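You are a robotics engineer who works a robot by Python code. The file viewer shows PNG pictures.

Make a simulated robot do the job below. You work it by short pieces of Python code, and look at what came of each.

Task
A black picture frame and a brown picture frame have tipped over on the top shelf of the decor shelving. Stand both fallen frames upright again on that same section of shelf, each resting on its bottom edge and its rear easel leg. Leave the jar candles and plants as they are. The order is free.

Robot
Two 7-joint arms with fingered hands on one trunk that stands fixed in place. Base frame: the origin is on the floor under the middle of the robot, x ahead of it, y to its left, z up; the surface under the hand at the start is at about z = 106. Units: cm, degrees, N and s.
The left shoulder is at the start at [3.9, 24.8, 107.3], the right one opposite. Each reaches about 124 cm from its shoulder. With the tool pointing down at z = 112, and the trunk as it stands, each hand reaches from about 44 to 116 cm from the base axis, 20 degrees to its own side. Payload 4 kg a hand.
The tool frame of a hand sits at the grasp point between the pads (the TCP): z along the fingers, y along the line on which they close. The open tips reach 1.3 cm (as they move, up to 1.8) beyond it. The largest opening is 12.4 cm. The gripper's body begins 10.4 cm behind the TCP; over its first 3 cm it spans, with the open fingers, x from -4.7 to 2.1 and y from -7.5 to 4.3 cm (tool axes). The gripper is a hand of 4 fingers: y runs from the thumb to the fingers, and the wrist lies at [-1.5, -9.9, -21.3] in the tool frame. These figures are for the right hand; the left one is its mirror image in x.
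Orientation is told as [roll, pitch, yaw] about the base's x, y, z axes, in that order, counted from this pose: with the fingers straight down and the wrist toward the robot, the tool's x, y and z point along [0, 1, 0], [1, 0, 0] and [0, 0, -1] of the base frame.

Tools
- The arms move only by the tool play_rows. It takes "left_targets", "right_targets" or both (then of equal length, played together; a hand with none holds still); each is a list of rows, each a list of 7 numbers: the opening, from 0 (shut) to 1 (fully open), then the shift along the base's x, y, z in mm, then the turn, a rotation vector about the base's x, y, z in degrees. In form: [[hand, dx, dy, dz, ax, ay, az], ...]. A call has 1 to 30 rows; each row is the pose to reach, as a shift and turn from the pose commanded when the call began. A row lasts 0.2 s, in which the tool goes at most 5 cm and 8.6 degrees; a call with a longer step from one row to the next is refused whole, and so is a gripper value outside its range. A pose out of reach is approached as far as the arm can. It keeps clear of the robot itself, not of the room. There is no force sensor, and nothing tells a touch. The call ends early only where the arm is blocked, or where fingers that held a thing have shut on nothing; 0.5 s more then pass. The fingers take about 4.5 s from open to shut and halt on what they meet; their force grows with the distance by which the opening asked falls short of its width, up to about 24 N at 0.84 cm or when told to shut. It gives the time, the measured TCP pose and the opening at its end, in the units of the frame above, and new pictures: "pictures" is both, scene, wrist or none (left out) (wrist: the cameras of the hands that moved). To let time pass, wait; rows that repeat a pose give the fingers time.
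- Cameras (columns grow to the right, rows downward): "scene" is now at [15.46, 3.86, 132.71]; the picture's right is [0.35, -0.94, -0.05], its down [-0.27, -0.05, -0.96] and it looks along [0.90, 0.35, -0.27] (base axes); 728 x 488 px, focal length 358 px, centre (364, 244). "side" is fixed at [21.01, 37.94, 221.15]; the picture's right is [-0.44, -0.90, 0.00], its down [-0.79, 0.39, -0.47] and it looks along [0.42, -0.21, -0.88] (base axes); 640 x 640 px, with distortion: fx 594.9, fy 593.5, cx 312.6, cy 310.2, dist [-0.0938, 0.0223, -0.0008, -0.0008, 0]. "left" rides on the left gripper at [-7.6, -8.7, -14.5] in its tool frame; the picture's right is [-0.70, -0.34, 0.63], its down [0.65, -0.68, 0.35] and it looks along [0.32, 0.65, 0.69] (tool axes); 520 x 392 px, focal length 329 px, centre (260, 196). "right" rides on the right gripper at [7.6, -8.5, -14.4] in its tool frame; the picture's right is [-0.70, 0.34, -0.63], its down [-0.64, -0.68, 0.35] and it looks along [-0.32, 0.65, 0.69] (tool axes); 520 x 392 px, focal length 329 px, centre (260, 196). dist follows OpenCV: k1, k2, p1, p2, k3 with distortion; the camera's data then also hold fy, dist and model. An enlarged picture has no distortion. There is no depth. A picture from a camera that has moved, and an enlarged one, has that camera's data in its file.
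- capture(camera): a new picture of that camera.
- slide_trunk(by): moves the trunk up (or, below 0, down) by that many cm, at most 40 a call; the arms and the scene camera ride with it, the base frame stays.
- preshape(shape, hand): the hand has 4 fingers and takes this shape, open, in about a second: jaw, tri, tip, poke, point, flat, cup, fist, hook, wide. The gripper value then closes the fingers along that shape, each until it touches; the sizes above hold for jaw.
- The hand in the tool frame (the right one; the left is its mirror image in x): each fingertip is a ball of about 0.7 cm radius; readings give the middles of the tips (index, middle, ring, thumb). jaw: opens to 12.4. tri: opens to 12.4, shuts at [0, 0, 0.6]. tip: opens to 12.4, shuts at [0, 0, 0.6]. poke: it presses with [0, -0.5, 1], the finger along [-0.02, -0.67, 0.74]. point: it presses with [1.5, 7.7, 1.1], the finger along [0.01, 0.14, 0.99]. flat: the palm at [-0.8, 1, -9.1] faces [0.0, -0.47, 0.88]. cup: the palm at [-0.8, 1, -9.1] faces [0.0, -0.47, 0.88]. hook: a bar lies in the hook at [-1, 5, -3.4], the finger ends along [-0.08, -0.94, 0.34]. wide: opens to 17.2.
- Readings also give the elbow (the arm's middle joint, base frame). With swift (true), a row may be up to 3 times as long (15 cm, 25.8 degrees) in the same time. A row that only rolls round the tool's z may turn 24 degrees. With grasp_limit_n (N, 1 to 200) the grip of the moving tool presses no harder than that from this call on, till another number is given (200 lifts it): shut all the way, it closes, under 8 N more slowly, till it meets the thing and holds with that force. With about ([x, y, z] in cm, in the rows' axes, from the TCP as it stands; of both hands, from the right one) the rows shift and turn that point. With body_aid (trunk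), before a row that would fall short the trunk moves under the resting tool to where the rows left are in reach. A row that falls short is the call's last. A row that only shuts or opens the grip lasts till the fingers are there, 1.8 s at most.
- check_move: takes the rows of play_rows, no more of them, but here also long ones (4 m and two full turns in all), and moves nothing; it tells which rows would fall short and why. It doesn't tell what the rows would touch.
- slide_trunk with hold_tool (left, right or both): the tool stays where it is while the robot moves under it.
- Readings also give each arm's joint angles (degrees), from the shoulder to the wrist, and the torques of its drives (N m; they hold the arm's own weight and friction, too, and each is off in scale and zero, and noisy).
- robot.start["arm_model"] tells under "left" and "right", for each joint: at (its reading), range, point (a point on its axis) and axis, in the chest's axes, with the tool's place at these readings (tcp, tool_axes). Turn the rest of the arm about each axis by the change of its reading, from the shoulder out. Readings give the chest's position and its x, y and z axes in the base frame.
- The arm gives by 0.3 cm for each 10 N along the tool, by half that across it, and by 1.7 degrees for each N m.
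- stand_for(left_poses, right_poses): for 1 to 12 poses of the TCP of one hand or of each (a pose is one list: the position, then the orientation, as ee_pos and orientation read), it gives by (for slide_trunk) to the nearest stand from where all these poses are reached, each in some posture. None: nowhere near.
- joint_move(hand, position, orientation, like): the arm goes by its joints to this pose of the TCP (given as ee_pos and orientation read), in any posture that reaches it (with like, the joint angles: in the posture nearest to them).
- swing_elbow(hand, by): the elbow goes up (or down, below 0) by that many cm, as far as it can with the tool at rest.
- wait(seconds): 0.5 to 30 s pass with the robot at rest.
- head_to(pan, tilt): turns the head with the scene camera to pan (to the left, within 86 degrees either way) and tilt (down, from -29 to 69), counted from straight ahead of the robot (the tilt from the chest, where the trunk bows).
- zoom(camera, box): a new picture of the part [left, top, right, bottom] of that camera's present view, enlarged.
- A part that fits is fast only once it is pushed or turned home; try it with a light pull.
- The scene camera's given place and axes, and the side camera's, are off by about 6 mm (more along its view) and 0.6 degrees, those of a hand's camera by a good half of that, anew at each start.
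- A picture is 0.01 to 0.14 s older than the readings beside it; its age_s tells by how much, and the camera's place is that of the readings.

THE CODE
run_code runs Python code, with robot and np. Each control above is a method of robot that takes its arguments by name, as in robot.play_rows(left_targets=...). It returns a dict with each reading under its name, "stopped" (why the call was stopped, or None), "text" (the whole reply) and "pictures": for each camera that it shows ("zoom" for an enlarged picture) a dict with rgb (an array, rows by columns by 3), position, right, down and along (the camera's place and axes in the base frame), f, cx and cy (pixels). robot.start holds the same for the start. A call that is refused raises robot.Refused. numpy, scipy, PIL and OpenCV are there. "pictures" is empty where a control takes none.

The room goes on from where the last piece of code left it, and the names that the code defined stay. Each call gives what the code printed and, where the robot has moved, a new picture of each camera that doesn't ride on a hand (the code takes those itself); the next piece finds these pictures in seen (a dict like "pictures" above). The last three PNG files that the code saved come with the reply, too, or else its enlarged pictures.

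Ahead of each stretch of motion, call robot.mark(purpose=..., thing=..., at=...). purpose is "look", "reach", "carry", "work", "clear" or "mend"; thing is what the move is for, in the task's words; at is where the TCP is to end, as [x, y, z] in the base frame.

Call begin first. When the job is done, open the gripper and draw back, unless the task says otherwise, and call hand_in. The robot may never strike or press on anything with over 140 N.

Request:
begin()

```text
The code runs in /workdir/runs/start0.
time_s: 0.0
left_ee_pos: [65.08, 58.65, 146.92]
left_orientation: [-0.1, 0.1, 0.0]
left_finger_gap: 12.4
left_shape: jaw
left_fingertips: [[-0.8, 6.96, 0.44], [0.9, 6.94, 0.55], [2.58, 6.99, 0.05], [-0.02, -6.85, 0.18]]
left_joint angles: [-4.9, 131.3, 40.8, 68.0, 119.5, -84.9, 6.7]
left_joint torques: [20.99, 32.65, 13.09, -5.49, 0.19, 0.73, -0.12]
left_elbow: [14.78, 62.4, 141.73]
right_ee_pos: [63.4, -0.08, 141.14]
right_orientation: [0.0, 0.0, 0.0]
right_finger_gap: 12.39
right_shape: jaw
right_fingertips: [[0.83, 6.95, 0.54], [-0.89, 6.92, 0.5], [-2.58, 7.0, 0.0], [0.0, -6.81, 0.07]]
right_joint angles: [132.8, 22.2, -69.5, 87.4, -93.4, 109.3, -115.7]
right_joint torques: [37.18, -2.06, 11.89, -6.43, 0.11, -0.28, -0.39]
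right_elbow: [43.96, -41.16, 136.33]
trunk travel left (down, up): [-23.5, 24.3]
chest position: [0.43, 0.34, 107.7]
chest axes: [[0.9893, -0.0004, -0.1456], [0.0, 1.0, -0.0028], [0.1456, 0.0027, 0.9893]]
head pan, tilt: [20.8, 7.8]
at 0 s; pictures: scene, side
```

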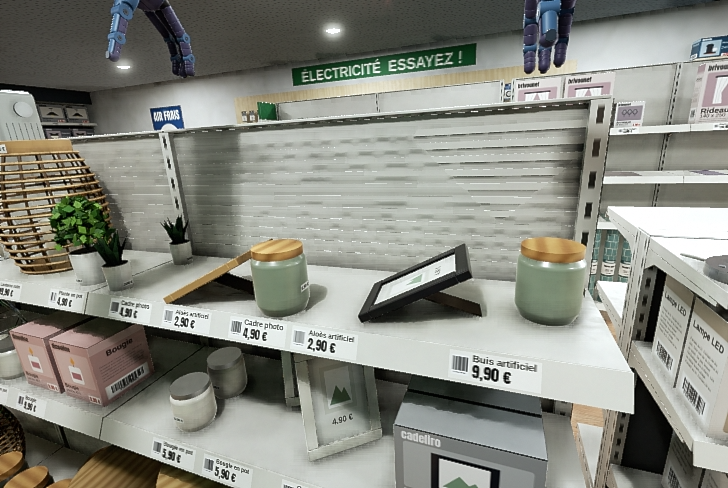

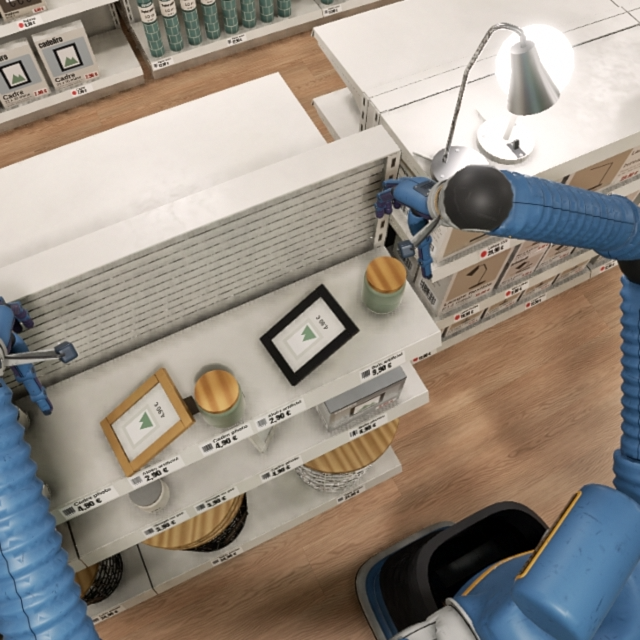

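```python
from PIL import Image
import json
print(robot.start.keys())
print(robot.start['text'])
print(robot.start['arm_model'])
for k,p in robot.start['pictures'].items():
    print(k,{a:b for a,b in p.items() if a!='rgb'})
Z={}
def zoom(name,cam,box):
    r=robot.zoom(camera=cam,box=box); p=r['pictures']['zoom']; Z[name]=p
    Image.fromarray(p['rgb']).save(name+'.png'); print(name,p['rgb'].shape,{a:b for a,b in p.items() if a!='rgb'})
    return p
zoom('sc_black','scene',[345,220,505,340])
zoom('sc_brown','scene',[150,215,310,335])
zoom('sd_black','side',[245,270,375,400])
```

```text
dict_keys(['stopped', 'text', 'time_s', 'left_ee_pos', 'left_orientation', 'left_finger_gap', 'left_shape', 'left_fingertips', 'left_joint angles', 'left_joint torques', 'left_elbow', 'right_ee_pos', 'right_orientation', 'right_finger_gap', 'right_shape', 'right_fingertips', 'right_joint angles', 'right_joint torques', 'right_elbow', 'trunk travel left (down, up)', 'chest position', 'chest axes', 'head pan, tilt', 'pictures', 'arm_model'])
time_s: 0.0
left_ee_pos: [65.08, 58.65, 146.92]
left_orientation: [-0.1, 0.1, 0.0]
left_finger_gap: 12.4
left_shape: jaw
left_fingertips: [[-0.8, 6.96, 0.44], [0.9, 6.94, 0.55], [2.58, 6.99, 0.05], [-0.02, -6.85, 0.18]]
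left_joint angles: [-4.9, 131.3, 40.8, 68.0, 119.5, -84.9, 6.7]
left_joint torques: [20.99, 32.65, 13.09, -5.49, 0.19, 0.73, -0.12]
left_elbow: [14.78, 62.4, 141.73]
right_ee_pos: [63.4, -0.08, 141.14]
right_orientation: [0.0, 0.0, 0.0]
right_finger_gap: 12.39
right_shape: jaw
right_fingertips: [[0.83, 6.95, 0.54], [-0.89, 6.92, 0.5], [-2.58, 7.0, 0.0], [0.0, -6.81, 0.07]]
right_joint angles: [132.8, 22.2, -69.5, 87.4, -93.4, 109.3, -115.7]
right_joint torques: [37.18, -2.06, 11.89, -6.43, 0.11, -0.28, -0.39]
right_elbow: [43.96, -41.16, 136.33]
trunk travel left (down, up): [-23.5, 24.3]
chest position: [0.43, 0.34, 107.7]
chest axes: [[0.9893, -0.0004, -0.1456], [0.0, 1.0, -0.0028], [0.1456, 0.0027, 0.9893]]
head pan, tilt: [20.8, 7.8]
{'left': {'at': [-4.88, 131.31, 40.77, 67.96, 119.53, -84.88, 6.73], 'range': [[-66.0, 170.0], [-23.0, 147.0], [-147.0, 147.0], [2.0, 144.0], [-164.0, 164.0], [-115.0, 115.0], [-172.0, 172.0]], 'point': [[3.49, 15.98, 0.19], [3.48, 24.51, 0.22], [4.31, 36.2, 10.51], [9.14, 61.9, 36.1], [19.84, 63.2, 47.63], [44.53, 59.31, 68.63], [48.46, 59.33, 64.78]], 'axis': [[0.0004, -1.0, -0.0027], [0.9968, 0.0006, -0.0805], [-0.0529, -0.7493, -0.6601], [0.6049, 0.5019, -0.6182], [-0.7563, 0.1191, -0.6433], [-0.0813, -0.9928, -0.0882], [-0.7141, -0.0037, 0.7]], 'slides': [False, False, False, False, False, False, False], 'tcp': [57.5, 57.91, 49.02], 'tool_axes': [[-0.0008, 1.0, 0.0046], [0.9888, 0.0001, 0.149], [0.149, 0.0046, -0.9888]]}, 'right': {'at': [132.75, 22.2, -69.51, 87.38, -93.37, 109.31, -115.72], 'range': [[-66.0, 170.0], [-23.0, 147.0], [-147.0, 147.0], [2.0, 144.0], [-164.0, 164.0], [-115.0, 115.0], [-172.0, 172.0]], 'point': [[3.5, -16.57, 0.1], [3.5, -25.1, 0.08], [14.07, -31.02, 9.92], [38.79, -41.66, 34.69], [42.04, -30.16, 45.02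], [43.69, -2.49, 62.26], [47.62, -2.47, 58.4]], 'axis': [[0.0004, -1.0, -0.0027], [0.6821, 0.0023, -0.7313], [0.6772, -0.3792, 0.6305], [-0.7355, -0.326, 0.594], [0.0506, 0.8478, 0.528], [-0.6312, 0.4368, -0.6409], [0.7137, 0.0036, -0.7005]], 'slides': [False, False, False, False, False, False, False], 'tcp': [56.66, -0.89, 42.65], 'tool_axes': [[-0.0003, 1.0, 0.0048], [0.9889, -0.0004, 0.1484], [0.1484, 0.0048, -0.9889]]}}
scene {'position': array([ 15.46,   3.86, 132.71]), 'right': array([ 0.3511, -0.9351, -0.0491]), 'down': array([-0.27  , -0.0509, -0.9615]), 'along': array([ 0.8966,  0.3508, -0.2703]), 'f': 357.5, 'cx': 364.0, 'cy': 244.0, 'age_s': 0.039}
right {'position': array([ 54.85,   7.42, 155.55]), 'right': array([ 0.3377, -0.6954,  0.6342]), 'down': array([-0.6823, -0.6451, -0.344 ]), 'along': array([ 0.6484, -0.3165, -0.6923]), 'f': 328.8, 'cx': 260.0, 'cy': 196.0, 'age_s': 0.033}
left {'position': array([ 56.54,  51.21, 161.45]), 'right': array([-0.3387, -0.6972, -0.6319]), 'down': array([-0.6818,  0.6446, -0.3458]), 'along': array([ 0.6484,  0.3137, -0.6936]), 'f': 328.8, 'cx': 260.0, 'cy': 196.0, 'age_s': 0.045}
side {'position': array([ 21.01,  37.94, 221.15]), 'right': array([-0.4443, -0.8959,  0.    ]), 'down': array([-0.7925,  0.393 , -0.4664]), 'along': array([ 0.4179, -0.2072, -0.8846]), 'f': 594.9, 'cx': 312.6, 'cy': 310.2, 'fy': 593.5, 'dist': array([-0.0938,  0.0223, -0.0008, -0.0008,  0.    ]), 'model': 'radial', 'age_s': 0.051}
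sc_black (488, 728, 3) {'position': array([ 15.46,   3.86, 132.71]), 'right': array([ 0.3511, -0.9351, -0.0491]), 'down': array([-0.27  , -0.0509, -0.9615]), 'along': array([ 0.8966,  0.3508, -0.2703]), 'f': 1453.8, 'cx': 115.9, 'cy': 97.6, 'age_s': 0.039}
sc_brown (488, 728, 3) {'position': array([ 15.46,   3.86, 132.71]), 'right': array([ 0.3511, -0.9351, -0.0491]), 'down': array([-0.27  , -0.0509, -0.9615]), 'along': array([ 0.8966,  0.3508, -0.2703]), 'f': 1453.8, 'cx': 908.9, 'cy': 117.9, 'age_s': 0.039}
sd_black (640, 640, 3) {'position': array([ 21.01,  37.94, 221.15]), 'right': array([-0.4443, -0.8959,  0.    ]), 'down': array([-0.7925,  0.393 , -0.4664]), 'along': array([ 0.4179, -0.2072, -0.8846]), 'f': 2913.0, 'cx': 332.5, 'cy': 197.5, 'age_s': 0.051}
at 0 s; pictures: sc_black.png, sc_brown.png, sd_black.png
```

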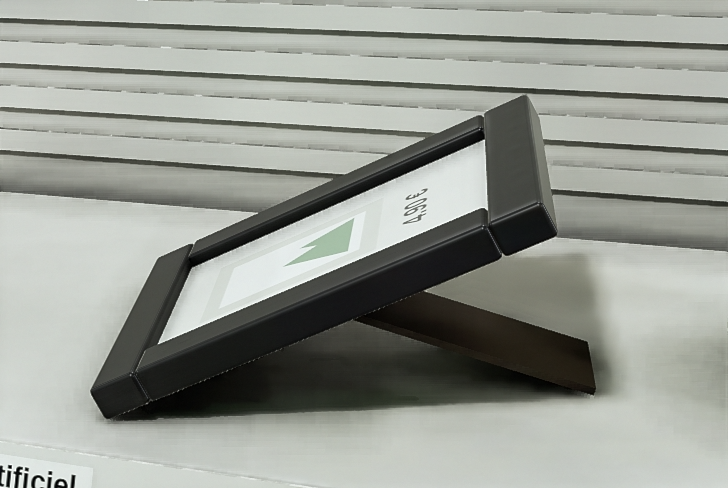

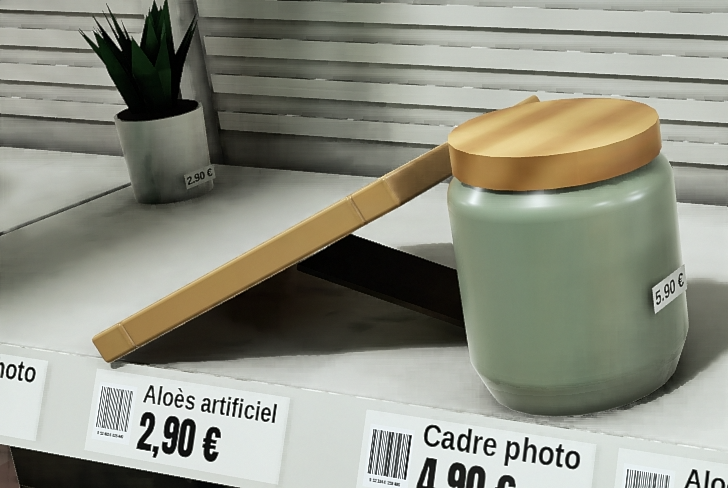

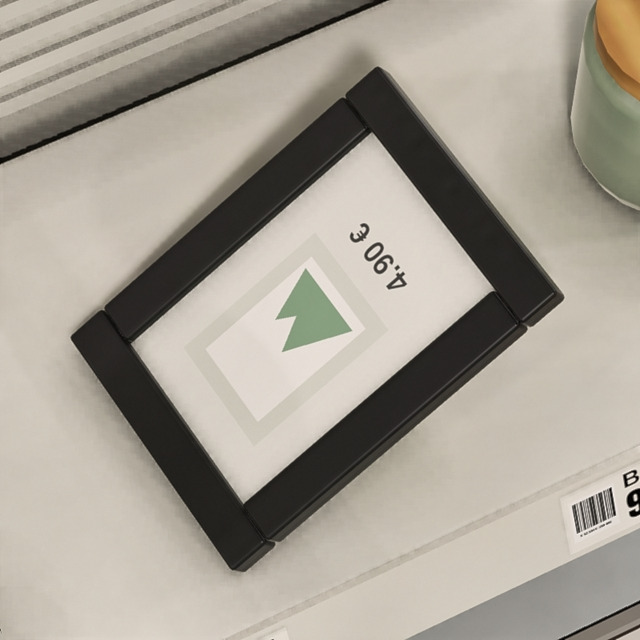

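```python
zoom('sd_brown','side',[90,355,220,485])
for c in ['left','right']:
    p=robot.capture(camera=c)['pictures'][c]; Z[c+'0']=p
    Image.fromarray(p['rgb']).resize((1040,784),Image.LANCZOS).save(c+'0.png')
```

```text
sd_brown (640, 640, 3) {'position': array([ 21.01,  37.94, 221.15]), 'right': array([-0.4443, -0.8959,  0.    ]), 'down': array([-0.7925,  0.393 , -0.4664]), 'along': array([ 0.4179, -0.2072, -0.8846]), 'f': 2834.2, 'cx': 1082.1, 'cy': -213.9, 'age_s': 0.051}
at 0 s; pictures: sd_brown.png, left0.png, right0.png
```

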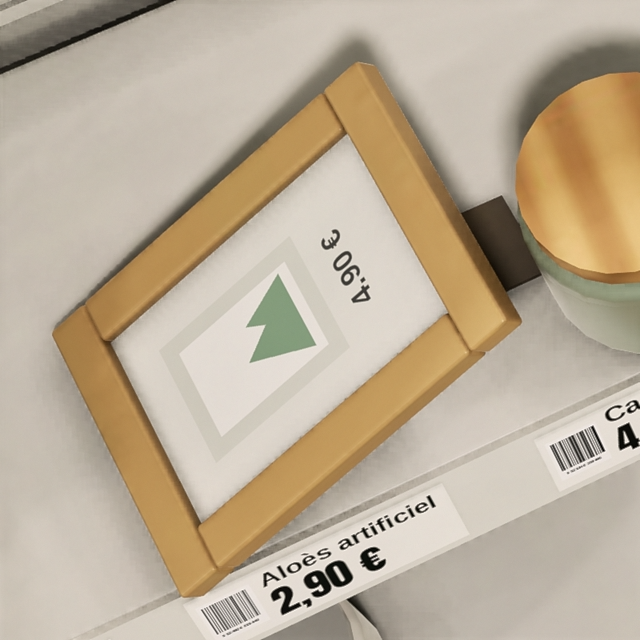

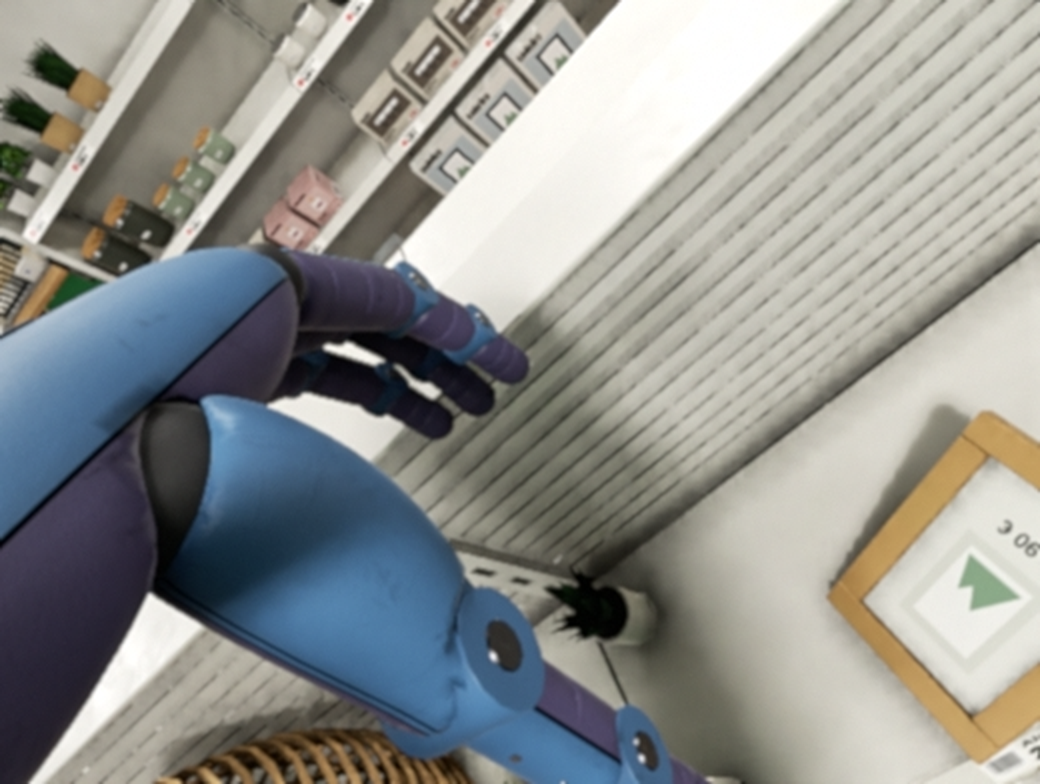

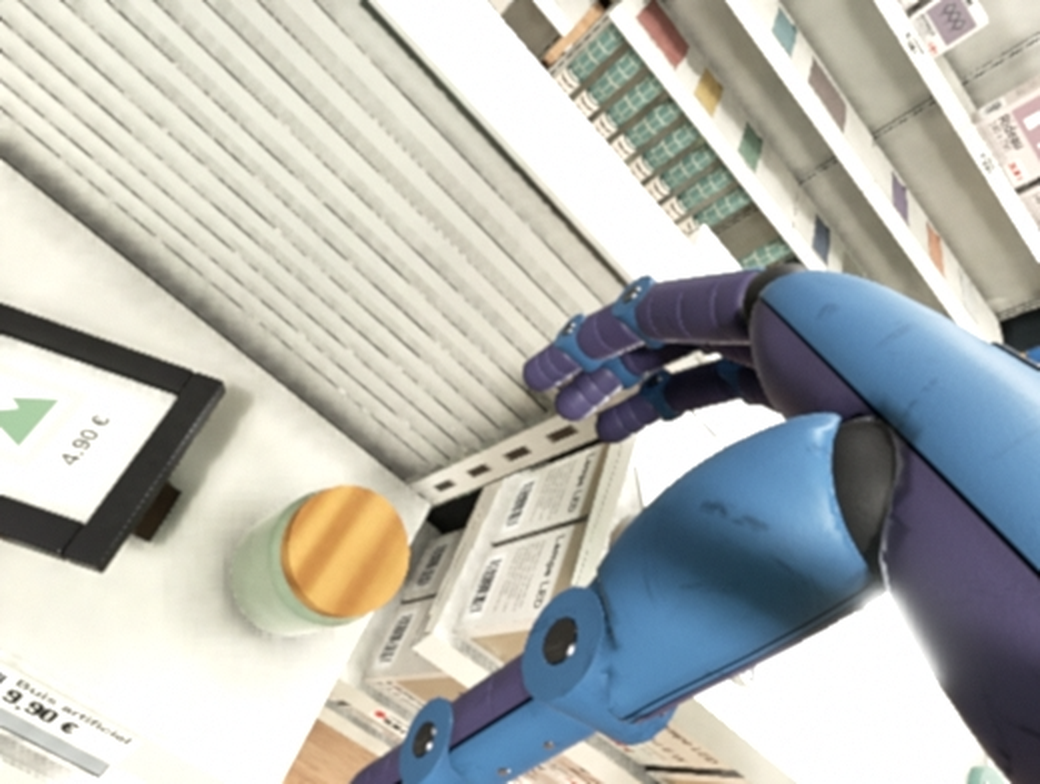

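```python
import cv2
from scipy.spatial.transform import Rotation as Rot
from scipy.optimize import least_squares
np.set_printoptions(precision=2,suppress=True,linewidth=160)
Z['scene0']=robot.start['pictures']['scene'];Z['side0']=robot.start['pictures']['side']
def ray(p,uv):
    if isinstance(p,str): p=Z[p]
    u,v=uv
    if 'dist' in p:
        K=np.array([[p['f'],0,p['cx']],[0,p['fy'],p['cy']],[0,0,1]])
        x,y=cv2.undistortPoints(np.array([[[u,v]]],float),K,np.array(p['dist']))[0,0]
    else: x=(u-p['cx'])/p['f']; y=(v-p['cy'])/p['f']
    d=p['right']*x+p['down']*y+p['along']
    return np.array(p['position']),d/np.linalg.norm(d)
def proj(p,P):
    if isinstance(p,str): p=Z[p]
    P=np.atleast_2d(P)-p['position']
    x=P@p['right']/(P@p['along']); y=P@p['down']/(P@p['along'])
    if 'dist' in p:
        k1,k2,p1,p2,k3=p['dist']; r2=x*x+y*y; s=1+k1*r2+k2*r2*r2
        x,y=x*s+2*p1*x*y+p2*(r2+2*x*x), y*s+p1*(r2+2*y*y)+2*p2*x*y
    return np.c_[x*p['f']+p['cx'],y*p.get('fy',p['f'])+p['cy']]
def tri(*obs):
    A=np.zeros((3,3));b=np.zeros(3);rs=[]
    for p,uv in obs:
        o,d=ray(p,uv);M=np.eye(3)-np.outer(d,d);A+=M;b+=M@o;rs.append((o,M))
    X=np.linalg.solve(A,b)
    return X,np.array([np.linalg.norm(M@(X-o)) for o,M in rs])
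def onz(p,uv,z):
    o,d=ray(p,uv);return o+d*(z-o[2])/d[2]
print('black')
print(tri(('sd_black',(73,338)),('sc_black',(159,259))))
print(tri(('sd_black',(236,570)),('sc_black',(91,391))))
print(tri(('sd_black',(562,297)),('sc_black',(541,204)),('right0',(104/2,569/2))))
print(tri(('sd_black',(378,67)),('sc_black',(526,95)),('right0',(224/2,381/2))))
print('leg',tri(('sc_black',(595,391)),('right0',(150/2,541/2))),tri(('sc_black',(588,342)),('right0',(181/2,492/2))))
print('brown')
print(tri(('sd_brown',(183,596)),('sc_brown',(93,338)),('left0',(985/2,760/2))))
print(tri(('sd_brown',(52,334)),('left0',(830/2,596/2))))
print(tri(('sd_brown',(357,62)),('sc_brown',(533,96)),('left0',(984/2,411/2))))
print(tri(('sd_brown',(508,322)),('sc_brown',(383,179))))
for uv in [(595,393),(106,419)]: print(onz('sc_black',uv,106))
print(onz('sc_brown',(107,363),106))
print('leg brown',onz('sd_brown',(502,196),106.3),onz('sd_brown',(543,275),106.3))
print('jar tops',tri(('side0',(217,390)),('scene0',(277,246))),tri(('side0',(386,272)),('scene0',(553,245)),('right0',(348/2,551/2))))
print('shelf corner',tri(('side0',(441,333)),('scene0',(634,375))))
print('wall top',tri(('side0',(400,151)),('scene0',(612,97))))
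for uv in [(441,333),(52,512),(250,421),(384,247),(200,323),(50,384)]: print(uv,onz('side0',uv,106))
```

```text
black
(array([ 73.25,  24.58, 107.87]), array([0.2, 0.2]))
(array([ 60.63,  22.87, 107.81]), array([0.24, 0.24]))
(array([ 63.06,   6.67, 115.42]), array([0.32, 0.76, 0.99]))
(array([ 75.63,   8.53, 115.62]), array([0.23, 0.59, 0.81]))
leg (array([ 68.03,   4.97, 106.42]), array([0.67, 0.67])) (array([ 71.68,   5.48, 106.69]), array([0.62, 0.62]))
brown
(array([ 57.61,  58.8 , 108.11]), array([0.33, 0.37, 0.34]))
(array([ 69.36,  59.88, 110.6 ]), array([0.11, 0.11]))
(array([ 72.08,  44.94, 115.89]), array([0.38, 0.34, 0.11]))
(array([ 59.54,  43.4 , 115.83]), array([0.3, 0.3]))
[ 68.53   5.65 106.  ]
[ 61.65  23.01 106.  ]
[ 58.78  60.4  106.  ]
leg brown [ 68.57  41.92 106.3 ] [ 64.53  41.63 106.3 ]
jar tops (array([ 62.62,  37.14, 117.5 ]), array([0.33, 0.33])) (array([ 71.05,  -3.86, 117.43]), array([0.25, 0.34, 0.52]))
shelf corner (array([ 58.02, -11.17, 106.31]), array([0.05, 0.05]))
wall top (array([ 83.36, -11.18, 137.65]), array([0.01, 0.01]))
(441, 333) [ 58.12 -11.35 106.  ]
(52, 512) [ 58.44  74.63 106.  ]
(250, 421) [ 58.47  33.34 106.  ]
(384, 247) [ 82.94 -11.3  106.  ]
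(200, 323) [ 83.44  34.26 106.  ]
(50, 384) [ 84.1   67.91 106.  ]
at 0 s; pictures: none, as the robot has not moved
```

```python
from PIL import ImageDraw
R0=np.array([[0,1,0],[1,0,0],[0,0,-1]],float).T
def R_of(o): return Rot.from_euler('xyz',o,degrees=True).as_matrix()@R0
def o_of(R): return Rot.from_matrix(R@R0.T).as_euler('xyz',degrees=True)
def tips(r,h): return np.array(r[h+'_ee_pos'])+np.array(r[h+'_fingertips'])@R_of(r[h+'_orientation']).T
S=robot.start
def overlay(name,pts=None,lines=None,out=None,rad=None,scale=1):
    p=Z[name]; im=Image.fromarray(p['rgb']); 
    if scale!=1: im=im.resize((im.width*scale,im.height*scale),Image.LANCZOS)
    d=ImageDraw.Draw(im)
    if pts is not None:
        for P in np.atleast_2d(pts):
            u,v=proj(p,P)[0]*scale; r=3 if rad is None else rad*p['f']*scale/((P-p['position'])@p['along'])
            d.ellipse([u-r,v-r,u+r,v+r],outline=(255,0,0))
    for L in (lines or []):
        q=proj(p,np.array(L))*scale; d.line([tuple(x) for x in q],fill=(255,0,0),width=1)
    im.save(out or name+'.png')
zoom('sc_lh','scene',[90,0,220,87]); overlay('sc_lh',tips(S,'left'),rad=0.7)
zoom('sc_rh','scene',[485,0,615,87]); overlay('sc_rh',tips(S,'right'),rad=0.7)
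zoom('sd_rh','side',[360,165,480,285]); overlay('sd_rh',tips(S,'right'),rad=0.7)
```

```text
sc_lh (488, 728, 3) {'position': array([ 15.46,   3.86, 132.71]), 'right': array([ 0.35, -0.94, -0.05]), 'down': array([-0.27, -0.05, -0.96]), 'along': array([ 0.9 ,  0.35, -0.27]), 'f': 2001.9, 'cx': 1534.4, 'cy': 1366.4, 'age_s': 0.039}
sc_rh (488, 728, 3) {'position': array([ 15.46,   3.86, 132.71]), 'right': array([ 0.35, -0.94, -0.05]), 'down': array([-0.27, -0.05, -0.96]), 'along': array([ 0.9 ,  0.35, -0.27]), 'f': 2001.9, 'cx': -677.6, 'cy': 1366.4, 'age_s': 0.039}
sd_rh (640, 640, 3) {'position': array([ 21.01,  37.94, 221.15]), 'right': array([-0.44, -0.9 ,  0.  ]), 'down': array([-0.79,  0.39, -0.47]), 'along': array([ 0.42, -0.21, -0.88]), 'f': 3115.4, 'cx': -248.5, 'cy': 772.0, 'age_s': 0.051}
at 0 s; pictures: sc_lh.png, sc_rh.png, sd_rh.png
```

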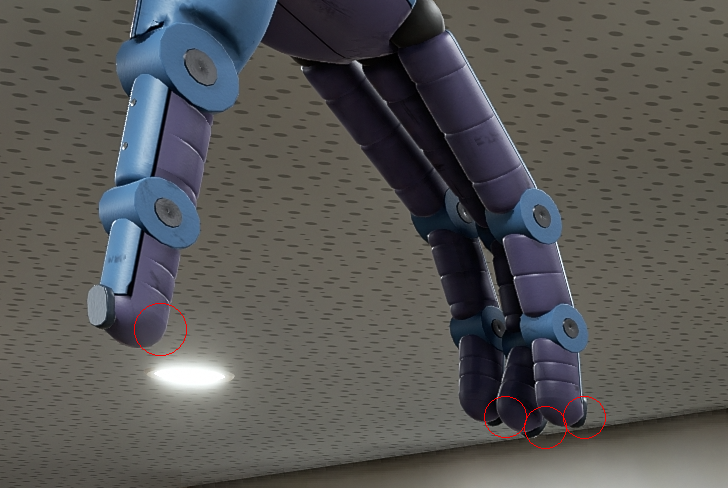

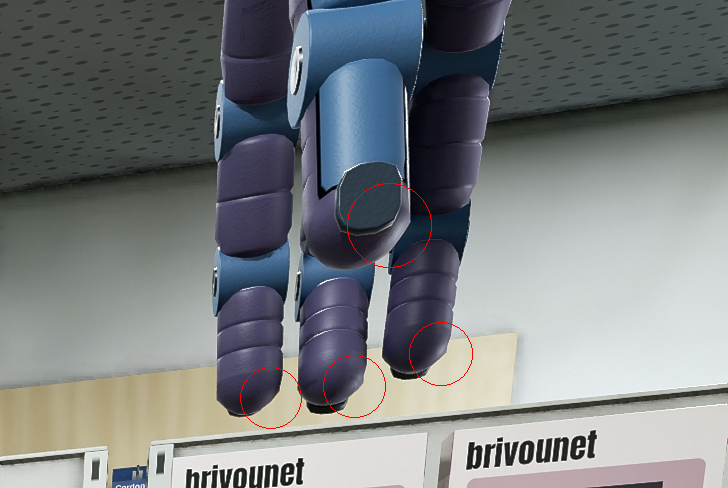

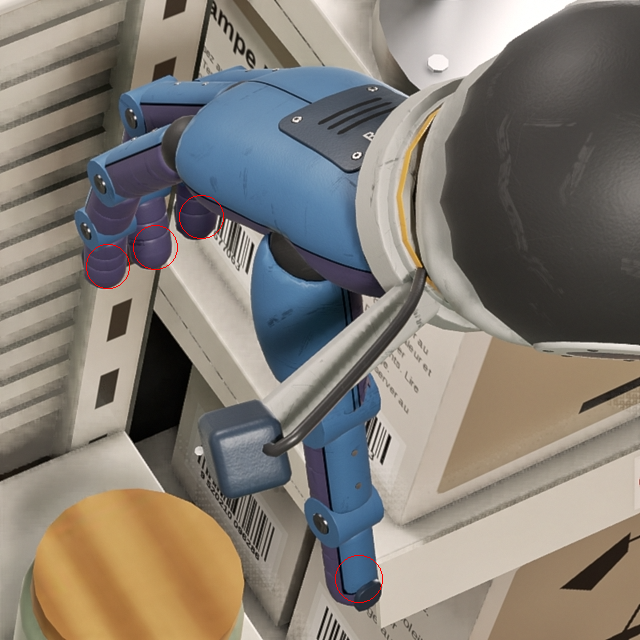

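```python
zoom('r_black','right',[0,150,190,293])
zoom('l_brown','left',[280,200,520,390])
zoom('r_tips','right',[235,140,355,230]); overlay('r_tips',tips(S,'right'),rad=0.7,scale=2)
for n in ['r_black','l_brown']: overlay(n,scale=2)
```

```text
r_black (392, 520, 3) {'position': array([ 54.85,   7.42, 155.55]), 'right': array([ 0.34, -0.7 ,  0.63]), 'down': array([-0.68, -0.65, -0.34]), 'along': array([ 0.65, -0.32, -0.69]), 'f': 899.8, 'cx': 711.6, 'cy': 126.2, 'age_s': 0.033}
l_brown (392, 520, 3) {'position': array([ 56.54,  51.21, 161.45]), 'right': array([-0.34, -0.7 , -0.63]), 'down': array([-0.68,  0.64, -0.35]), 'along': array([ 0.65,  0.31, -0.69]), 'f': 678.3, 'cx': -16.4, 'cy': -8.3, 'age_s': 0.045}
r_tips (392, 520, 3) {'position': array([ 54.85,   7.42, 155.55]), 'right': array([ 0.34, -0.7 ,  0.63]), 'down': array([-0.68, -0.65, -0.34]), 'along': array([ 0.65, -0.32, -0.69]), 'f': 1424.7, 'cx': 108.3, 'cy': 243.7, 'age_s': 0.033}
at 0 s; pictures: r_tips.png, r_black.png, l_brown.png
```

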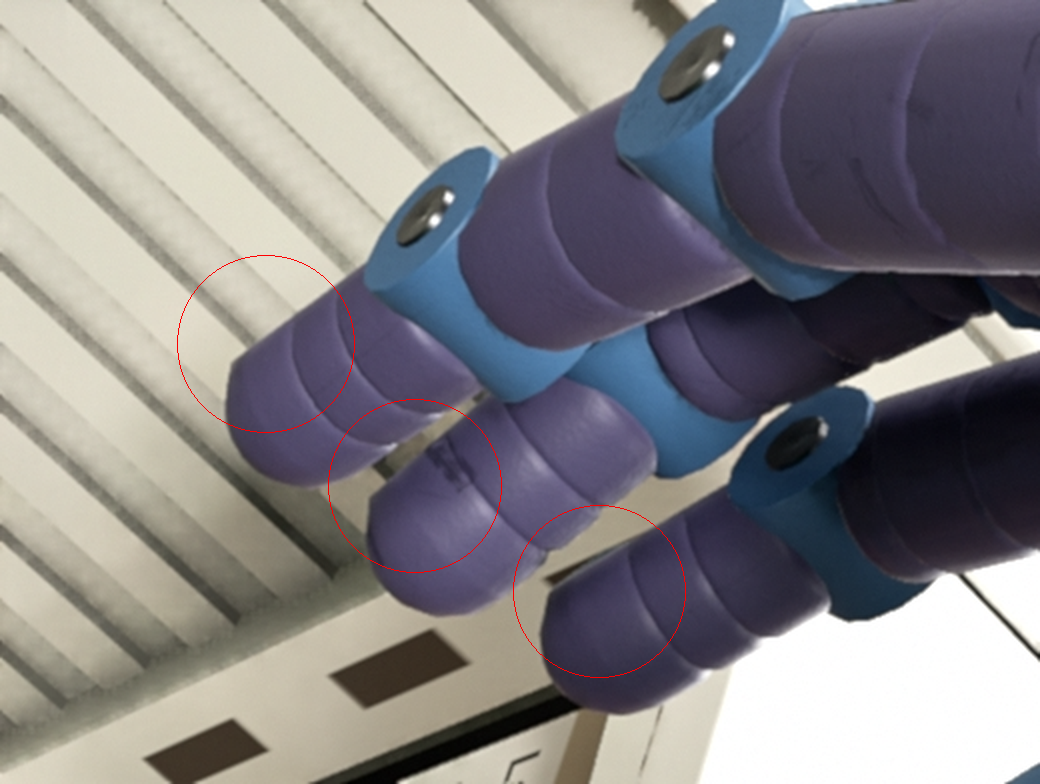

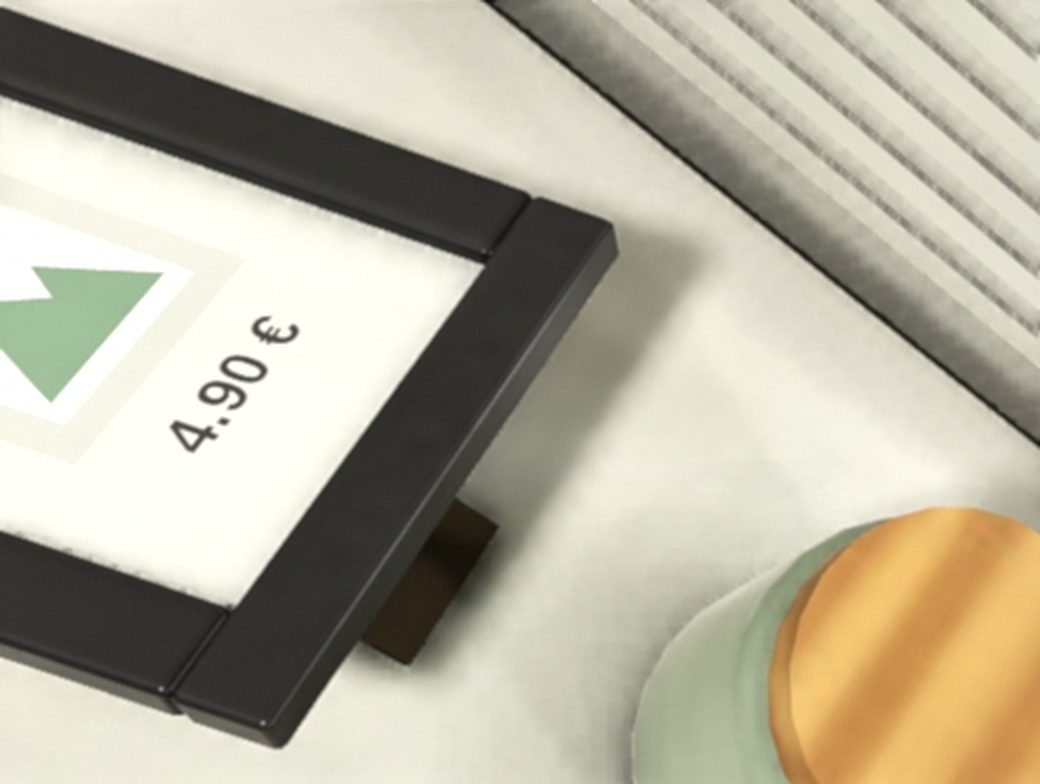

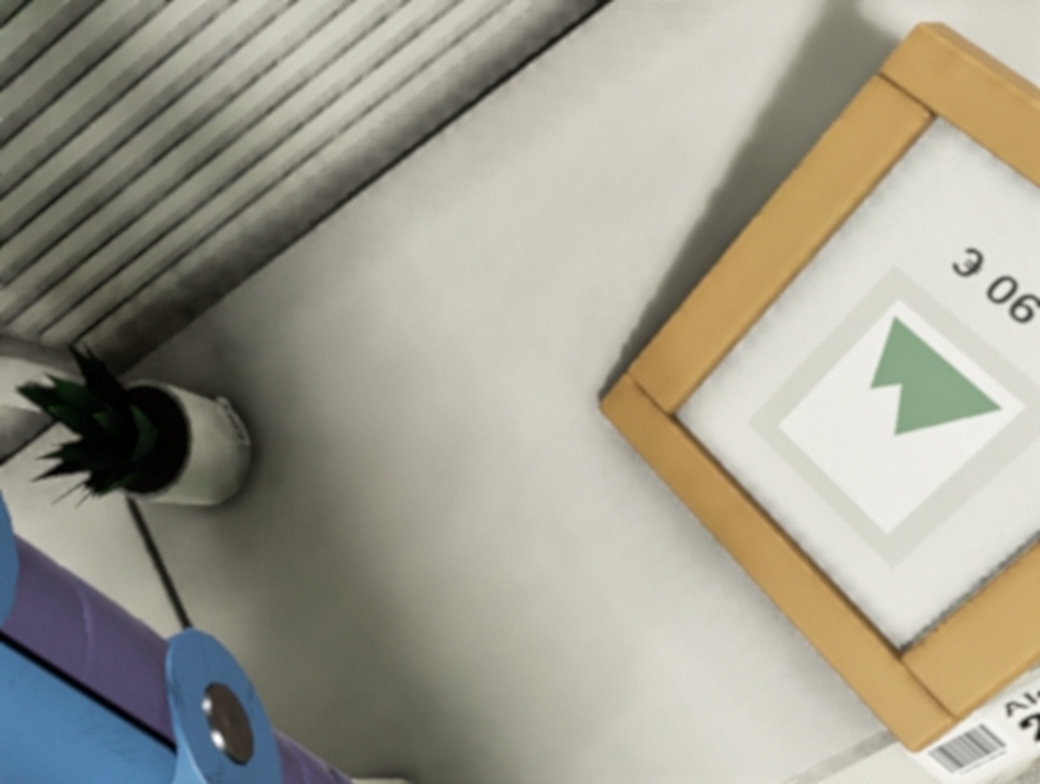

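```python
zoom('l_tips','left',[165,140,285,230]); overlay('l_tips',tips(S,'left'),rad=0.7,scale=2)
zoom('sd_lh','side',[0,290,140,430]); overlay('sd_lh',tips(S,'left'),rad=0.7)
zoom('sc_plants','scene',[30,180,240,320])
```

```text
l_tips (392, 520, 3) {'position': array([ 56.54,  51.21, 161.45]), 'right': array([-0.34, -0.7 , -0.63]), 'down': array([-0.68,  0.64, -0.35]), 'along': array([ 0.65,  0.31, -0.69]), 'f': 1424.7, 'cx': 411.7, 'cy': 243.7, 'age_s': 0.045}
sd_lh (640, 640, 3) {'position': array([ 21.01,  37.94, 221.15]), 'right': array([-0.44, -0.9 ,  0.  ]), 'down': array([-0.79,  0.39, -0.47]), 'along': array([ 0.42, -0.21, -0.88]), 'f': 2576.3, 'cx': 1392.5, 'cy': 96.7, 'age_s': 0.051}
sc_plants (488, 728, 3) {'position': array([ 15.46,   3.86, 132.71]), 'right': array([ 0.35, -0.94, -0.05]), 'down': array([-0.27, -0.05, -0.96]), 'along': array([ 0.9 ,  0.35, -0.27]), 'f': 1239.3, 'cx': 1157.9, 'cy': 223.2, 'age_s': 0.039}
at 0 s; pictures: l_tips.png, sd_lh.png, sc_plants.png
```

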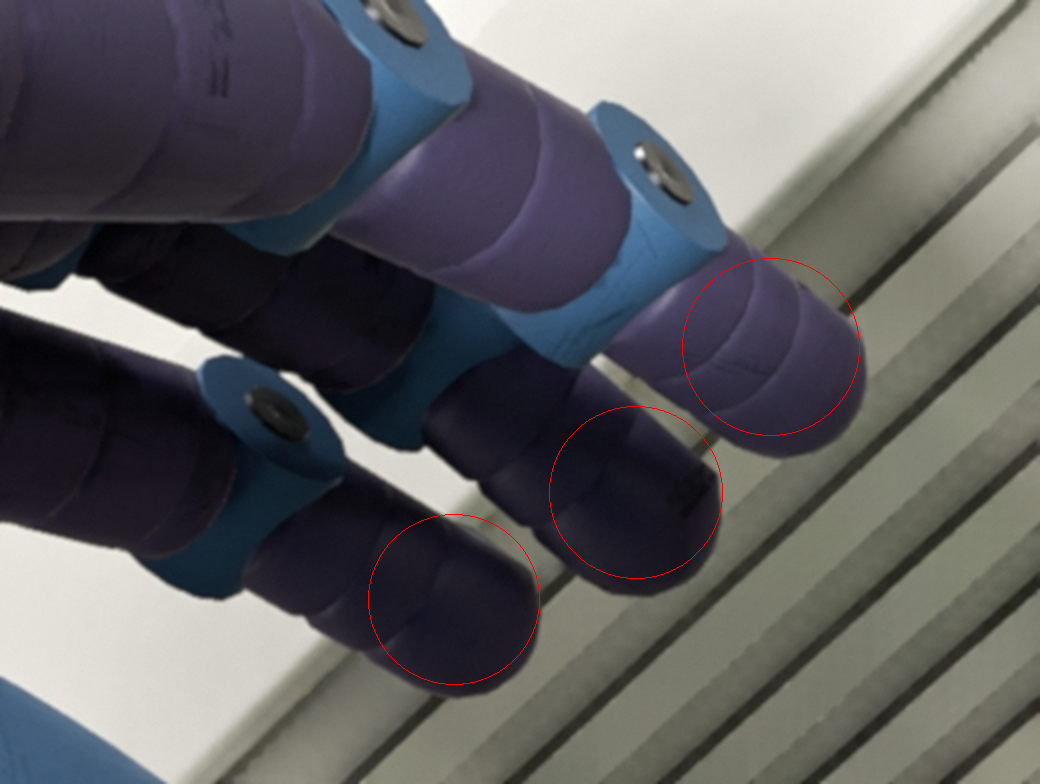

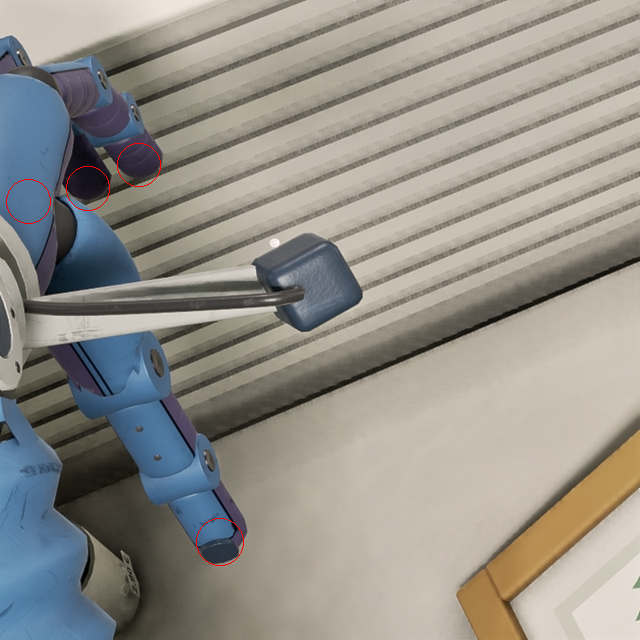

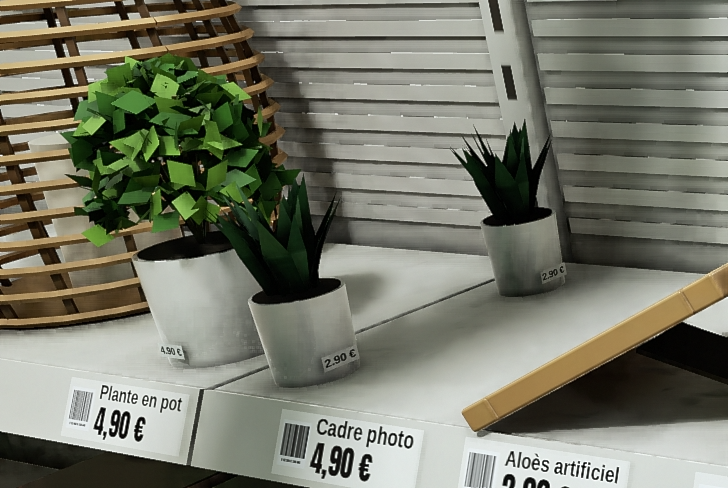

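```python
def camof(name):
    if name.startswith('sc'): return 'scene'
    if name.startswith('sd') or name.startswith('side'): return 'side'
    return 'left' if name.startswith('l') else 'right'
def corr(p,c):
    q=dict(p); M=np.c_[p['right'],p['down'],p['along']]
    q['position']=p['position']+M@c[:3]
    M2=M@Rot.from_rotvec(np.radians(c[3:6])).as_matrix()
    q['right'],q['down'],q['along']=M2.T
    return q
def lying(x,y,zs,yaw,tilt,H,T):
    R=Rot.from_euler('z',yaw,degrees=True).as_matrix()@Rot.from_euler('x',-tilt,degrees=True).as_matrix()
    return np.array([x,y,zs-0.04])-R@np.array([0,H,-T]),R   # origin: bottom front middle; axes w,u,n
cn={'black':[('sd_black',(1,1,0),(72,338)),('sd_black',(-1,1,0),(234,570)),('sd_black',(-1,0,0),(558,294)),('sd_black',(1,0,0),(378,66)),('sd_black',(-1,0,1),(565,299)),
 ('sc_black',(1,1,0),(158,258)),('sc_black',(-1,1,0),(90,391)),('sc_black',(-1,0,0),(542,203)),('sc_black',(1,0,0),(527,94)),('sc_black',(-1,1,1),(106,420)),('sc_black',(-1,0,1),(558,235)),
 ('r_black',(1,0,0),(305.5,112)),('r_black',(1,0,1),(309.5,127)),('r_black',(-1,0,0),(133.5,364)),('r_black',(-1,0,1),(140.5,374))],
 'brown':[('l_brown',(1,1,0),(300,202.5)),('l_brown',(-1,1,0),(456.5,376)),('l_brown',(1,0,0),(460,11.5)),('l_brown',(1,0,1),(470.5,12)),
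 ('sd_brown',(1,0,0),(357,62)),('sd_brown',(1,0,1),(375,66)),('sd_brown',(-1,0,0),(507,320)),('sd_brown',(-1,0,1),(522,322)),('sd_brown',(-1,1,0),(183,597)),('sd_brown',(1,1,0),(51,333)),
 ('sc_brown',(-1,1,0),(92,338)),('sc_brown',(-1,1,1),(107,364)),('sc_brown',(-1,0,0),(383,179)),('sc_brown',(-1,0,1),(398,205)),('sc_brown',(1,0,0),(533,95))]}
pic={'black':[('sd_black',0,(352,331)),('sd_black',1,(306,267)),('sd_black',2,(283,352)),('sd_black',3,(276,319)),('sc_black',0,(347,251)),('sc_black',1,(354,218)),('sc_black',2,(284,266)),('r_black',0,(25.5,201.5)),('r_black',1,(82,136.5)),('r_black',3,(16,133.5))],
 'brown':[('sd_brown',0,(316,345)),('sd_brown',1,(280,274)),('sd_brown',2,(249,362)),('sd_brown',3,(245,325)),('l_brown',0,(500.5,204)),('l_brown',1,(447.5,158)),('l_brown',2,(448,217.5)),('l_brown',3,(435,194))]}
tp=[('sc_lh','left',[(556,406),(521,412),(481,402),(138,322)]),('sc_rh','right',[(249,385),(331,378),(415,345),(352,222)]),('sd_rh','right',[(107,267),(153,250),(197,218),(348,583)]),('sd_lh','left',[(139,162),(88,184),None,(222,535)]),
 ('r_tips','right',[(154,201),(224.5,266.5),(310.5,316),None]),('l_tips','left',[(391,186),(320,256.5),(230,307),None])]
cams=['scene','side','left','right']
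def unpack(x):
    C={c:x[6*i:6*i+6] for i,c in enumerate(cams)}
    return C,x[24],{'black':x[25:32],'brown':x[32:39]},{'black':x[39:47].reshape(4,2),'brown':x[47:55].reshape(4,2)},x[55],x[56:58],x[58:60]
def res(x,split=False):
    C,zs,F,PP,d,of,ot=unpack(x); r=[];
    def e(name,P,uv,s):
        p=corr(Z[name],C[camof(name)]); dist=(P-p['position'])@p['along']
        return (proj(p,P)[0]-np.array(uv))*dist/p['f']/s
    b=0.06
    for k in F:
        fx,fy,yaw,tilt,W,H,T=F[k]; O,R=lying(fx,fy,zs,yaw,tilt,H,T)
        for name,(a,bb,c),uv in cn[k]:
            r+=list(e(name,O+R@np.array([a*(W/2-b),b+bb*(H-2*b),-b-c*(T-2*b)]),uv,0.08))
        for name,i,uv in pic[k]:
            r+=list(e(name,O+R@np.array([*PP[k][i],-d]),uv,0.06))
    n1=len(r)
    for name,h,uvs in tp:
        Rh=R_of(S[h+'_orientation'])
        for i,uv in enumerate(uvs):
            if uv is None: continue
            o=of if i<3 else ot
            r+=list(e(name,tips(S,h)[i]+Rh@np.array([0,*o]),uv,0.07 if 'tips' in name else 0.13))
    n2=len(r)
    for c in cams:
        s=1 if c in('scene','side') else 0.55
        r+=list(C[c]/(s*np.array([.4,.4,.7,.4,.4,.4])))
    r+=[(zs-106)/0.35]+list(of/0.15)+list(ot/0.15)
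    r=np.array(r)
    return (r[:n1],r[n1:n2],r[n2:]) if split else r
x0=np.r_[np.zeros(24),106,67,23,8,25,13,18,1.5,64,59,8,25,13,18,1.5,[-2,7,2,7,0,9,1,8]*2,0.5,0,0,0,0]
sol=least_squares(res,x0); C,zs,F,PP,dpic,of,ot=unpack(sol.x)
sd=np.sqrt(np.diag(np.linalg.inv(sol.jac.T@sol.jac)))
print(C,zs,F,PP,dpic,of,ot,sep='\n'); print('sd',sd[24:39])
for a in res(sol.x,True): print(np.sqrt(np.mean(a**2)),np.abs(a).max())
def cz(name): return corr(Z[name],C[camof(name)])
FR={}
for k in F:
    fx,fy,yaw,tilt,W,H,T=F[k]; FR[k]=lying(fx,fy,zs,yaw,tilt,H,T); print(k,FR[k])
O,R=FR['black']
for a,b in [((595,388),(204,332.5)),((588,342),(249,263))]:
    X,e=tri((cz('sc_black'),a),(cz('r_black'),b)); print(X,e,R.T@(X-O))
X=onz(cz('sc_black'),(594,395),zs);print(X,R.T@(X-O))
O,R=FR['brown']
X=onz(cz('sd_brown'),(502,195),zs+0.3);print(X,R.T@(X-O))
print('jars',tri((cz('side0'),(217,390)),(cz('scene0'),(277,246))),tri((cz('side0'),(386,272)),(cz('scene0'),(553,245)),(cz('right0'),(348/2,551/2))))
for uv in [(441,333),(52,512),(250,421),(384,247),(200,323),(50,384)]: print(uv,onz(cz('side0'),uv,zs))
for uv in [(316,372),(532,285),(210,350),(203,390)]: print('plant',onz(cz('sc_plants'),uv,zs))
```

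```text
{'scene': array([ 0.5 , -0.02,  0.01, -0.3 ,  0.12, -0.01]), 'side': array([-0.1 ,  0.05, -0.33, -0.01,  0.14, -0.19]), 'left': array([-0.  , -0.06, -0.05,  0.16, -0.08, -0.08]), 'right': array([-0.27, -0.3 , -0.88,  0.08, -0.19, -0.07])}
106.24516008672306
{'black': array([67.15, 22.87,  7.69, 26.7 , 12.91, 17.89,  1.36]), 'brown': array([64.21, 59.21,  7.  , 26.66, 12.88, 17.86,  1.36])}
{'black': array([[-1.64,  7.86],
       [ 1.86,  7.83],
       [-0.33, 10.76],
       [ 1.  , 10.18]]), 'brown': array([[-1.65,  7.86],
       [ 1.79,  7.8 ],
       [-0.35, 10.77],
       [ 1.  , 10.18]])}
0.5491399977187242
[-0.07 -0.  ]
[0.06 0.13]
sd [0.12 0.14 0.07 0.18 0.23 0.06 0.06 0.06 0.14 0.1  0.17 0.2  0.05 0.07 0.06]
0.4182785265306294 0.9729197047175726
0.4096440456264641 0.9593673738973657
0.7184263129948357 2.286377672223699
black (array([ 69.21,   7.63, 115.46]), array([[ 0.99, -0.12, -0.06],
       [ 0.13,  0.89,  0.45],
       [ 0.  , -0.45,  0.89]]))
brown (array([ 66.08,  43.97, 115.44]), array([[ 0.99, -0.11, -0.05],
       [ 0.12,  0.89,  0.45],
       [ 0.  , -0.45,  0.89]]))
[ 67.58   5.02 106.46] [0.02 0.02] [-1.97  1.92 -9.11]
[ 71.53   5.52 106.44] [0.05 0.05] [ 2.01  1.9  -9.14]
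[ 67.43   5.02 106.25] [-2.11  2.04 -9.29]
[ 68.23  41.79 106.55] [ 1.86  1.82 -9.04]
jars (array([ 62.74,  36.83, 117.07]), array([0.06, 0.06])) (array([ 71.  ,  -3.99, 117.13]), array([0.28, 0.12, 0.31]))
(441, 333) [ 57.9  -11.54 106.25]
(52, 512) [ 57.98  74.44 106.25]
(250, 421) [ 58.12  33.21 106.25]
(384, 247) [ 82.72 -11.42 106.25]
(200, 323) [ 83.06  34.17 106.25]
(50, 384) [ 83.61  67.76 106.25]
plant [ 61.9   75.68 106.25]
plant [ 78.12  75.83 106.25]
plant [ 62.85  86.58 106.25]
plant [ 58.12  79.89 106.25]
at 0 s; pictures: none, as the robot has not moved
```

```python
AM=S['arm_model']
def fk(h,q,cp=None,ca=None):
    m=AM[h]; cp=np.array(S['chest position'] if cp is None else cp); ca=np.array(S['chest axes'] if ca is None else ca).T
    R=np.eye(3);t=np.zeros(3);pts=[];axs=[]
    for i in range(7):
        p=np.array(m['point'][i]);a=np.array(m['axis'][i]);a=a/np.linalg.norm(a)
        pts.append(cp+ca@(R@p+t));axs.append(ca@R@a)
        th=np.radians(q[i]-m['at'][i]);K=np.array([[0,-a[2],a[1]],[a[2],0,-a[0]],[-a[1],a[0],0]])
        Ri=np.eye(3)+np.sin(th)*K+(1-np.cos(th))*K@K
        t=t+R@(p-Ri@p);R=R@Ri
    return cp+ca@(R@np.array(m['tcp'])+t),ca@R@np.array(m['tool_axes']).T,np.array(pts),np.array(axs)
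for h in['left','right']:
    P,R,pts,_=fk(h,S[h+'_joint angles']);print(P,o_of(R),pts[3],pts[5])
def ik(h,P,R,q0,cp=None,ca=None,w=0.002):
    rg=np.array(AM[h]['range']);q0=np.array(q0,float)
    def f(q):
        p,r,_,_=fk(h,q,cp,ca)
        return np.r_[p-P,np.degrees(Rot.from_matrix(r@R.T).as_rotvec())*0.5,w*(q-q0)]
    s=least_squares(f,np.clip(q0,rg[:,0]+1,rg[:,1]-1),bounds=(rg[:,0],rg[:,1]),max_nfev=60)
    return s.x,np.linalg.norm(s.fun[:6])
def standing(x,y,yaw,lean=14,T=1.38):
    R=Rot.from_euler('z',yaw,degrees=True).as_matrix()@Rot.from_euler('x',90-lean,degrees=True).as_matrix()
    return np.array([x,y,zs])-R@np.array([0,0,-T]),R
def toolpose(fr,u=10.0,n=-0.4,w=0,ang=0):
    O,R=fr
    G=np.array([[0,1,0],[1,0,0],[0,0,-1]],float).T
    return O+R@np.array([w,u,n]),R@Rot.from_euler('x',ang,degrees=True).as_matrix()@G
def row(g,P,R,P0,R0_): return [float(g),*((P-P0)*10).tolist(),*np.degrees(Rot.from_matrix(R@R0_.T).as_rotvec()).tolist()]
for h,k,y in [('right','black',16),('left','brown',56),('left','black',16)]:
    P0=np.array(S[h+'_ee_pos']);Rr=R_of(S[h+'_orientation'])
    Pg,Rg=toolpose(FR[k]);Pe,Re=toolpose(standing(66,y,-90))
    print(h,k,Pg,o_of(Rg),Pe,o_of(Re))
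    rows=[row(1,Pg-8*Rg[:,2],Rg,P0,Rr),row(1,Pg,Rg,P0,Rr),row(1,Pg+[0,0,8],Rg,P0,Rr),row(1,Pe+[0,0,6],Re,P0,Rr),row(1,Pe,Re,P0,Rr)]
    print(robot.check_move(**{h+'_targets':rows})['text'])
    print(robot.stand_for(**{h+'_poses':[[*Pg,*o_of(Rg)],[*Pe,*o_of(Re)]]})['text'])
```

```text
[ 64.45  58.34 147.63] [ 0.16 -0.16 -0.05] [ 14.74  62.34 141.9 ] [ 54.49  59.79 168.92]
[ 62.66  -0.45 141.7 ] [ 0.13 -0.25 -0.03] [ 43.83 -41.24 136.52] [ 52.65  -1.99 162.98]
right black [ 68.04  16.31 110.61] [-26.7    0.     7.69] [ 67.47  16.   116.19] [ 76.   0. -90.]
every row is in reach
right fingertips at the last pose, as now bent (base frame): [[67.9, 8.9, 116.9], [67.5, 8.9, 115.3], [66.6, 8.8, 113.8], [67.4, 22.7, 116.3]]
by: 0.0
left brown [ 65.01  52.66 110.59] [-26.66   0.     7.  ] [ 67.47  56.   116.19] [ 76.   0. -90.]
every row is in reach
left fingertips at the last pose, as now bent (base frame): [[67.6, 49.0, 115.5], [68.1, 49.0, 117.2], [68.0, 48.9, 118.9], [67.5, 62.8, 116.4]]
by: 0.0
left black [ 68.04  16.31 110.61] [-26.7    0.     7.69] [ 67.47  16.   116.19] [ 76.   0. -90.]
every row is in reach
left fingertips at the last pose, as now bent (base frame): [[67.6, 9.0, 115.5], [68.1, 9.0, 117.2], [68.0, 8.9, 118.9], [67.5, 22.8, 116.4]]
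by: 0.0
at 0 s; pictures: scene, side
```

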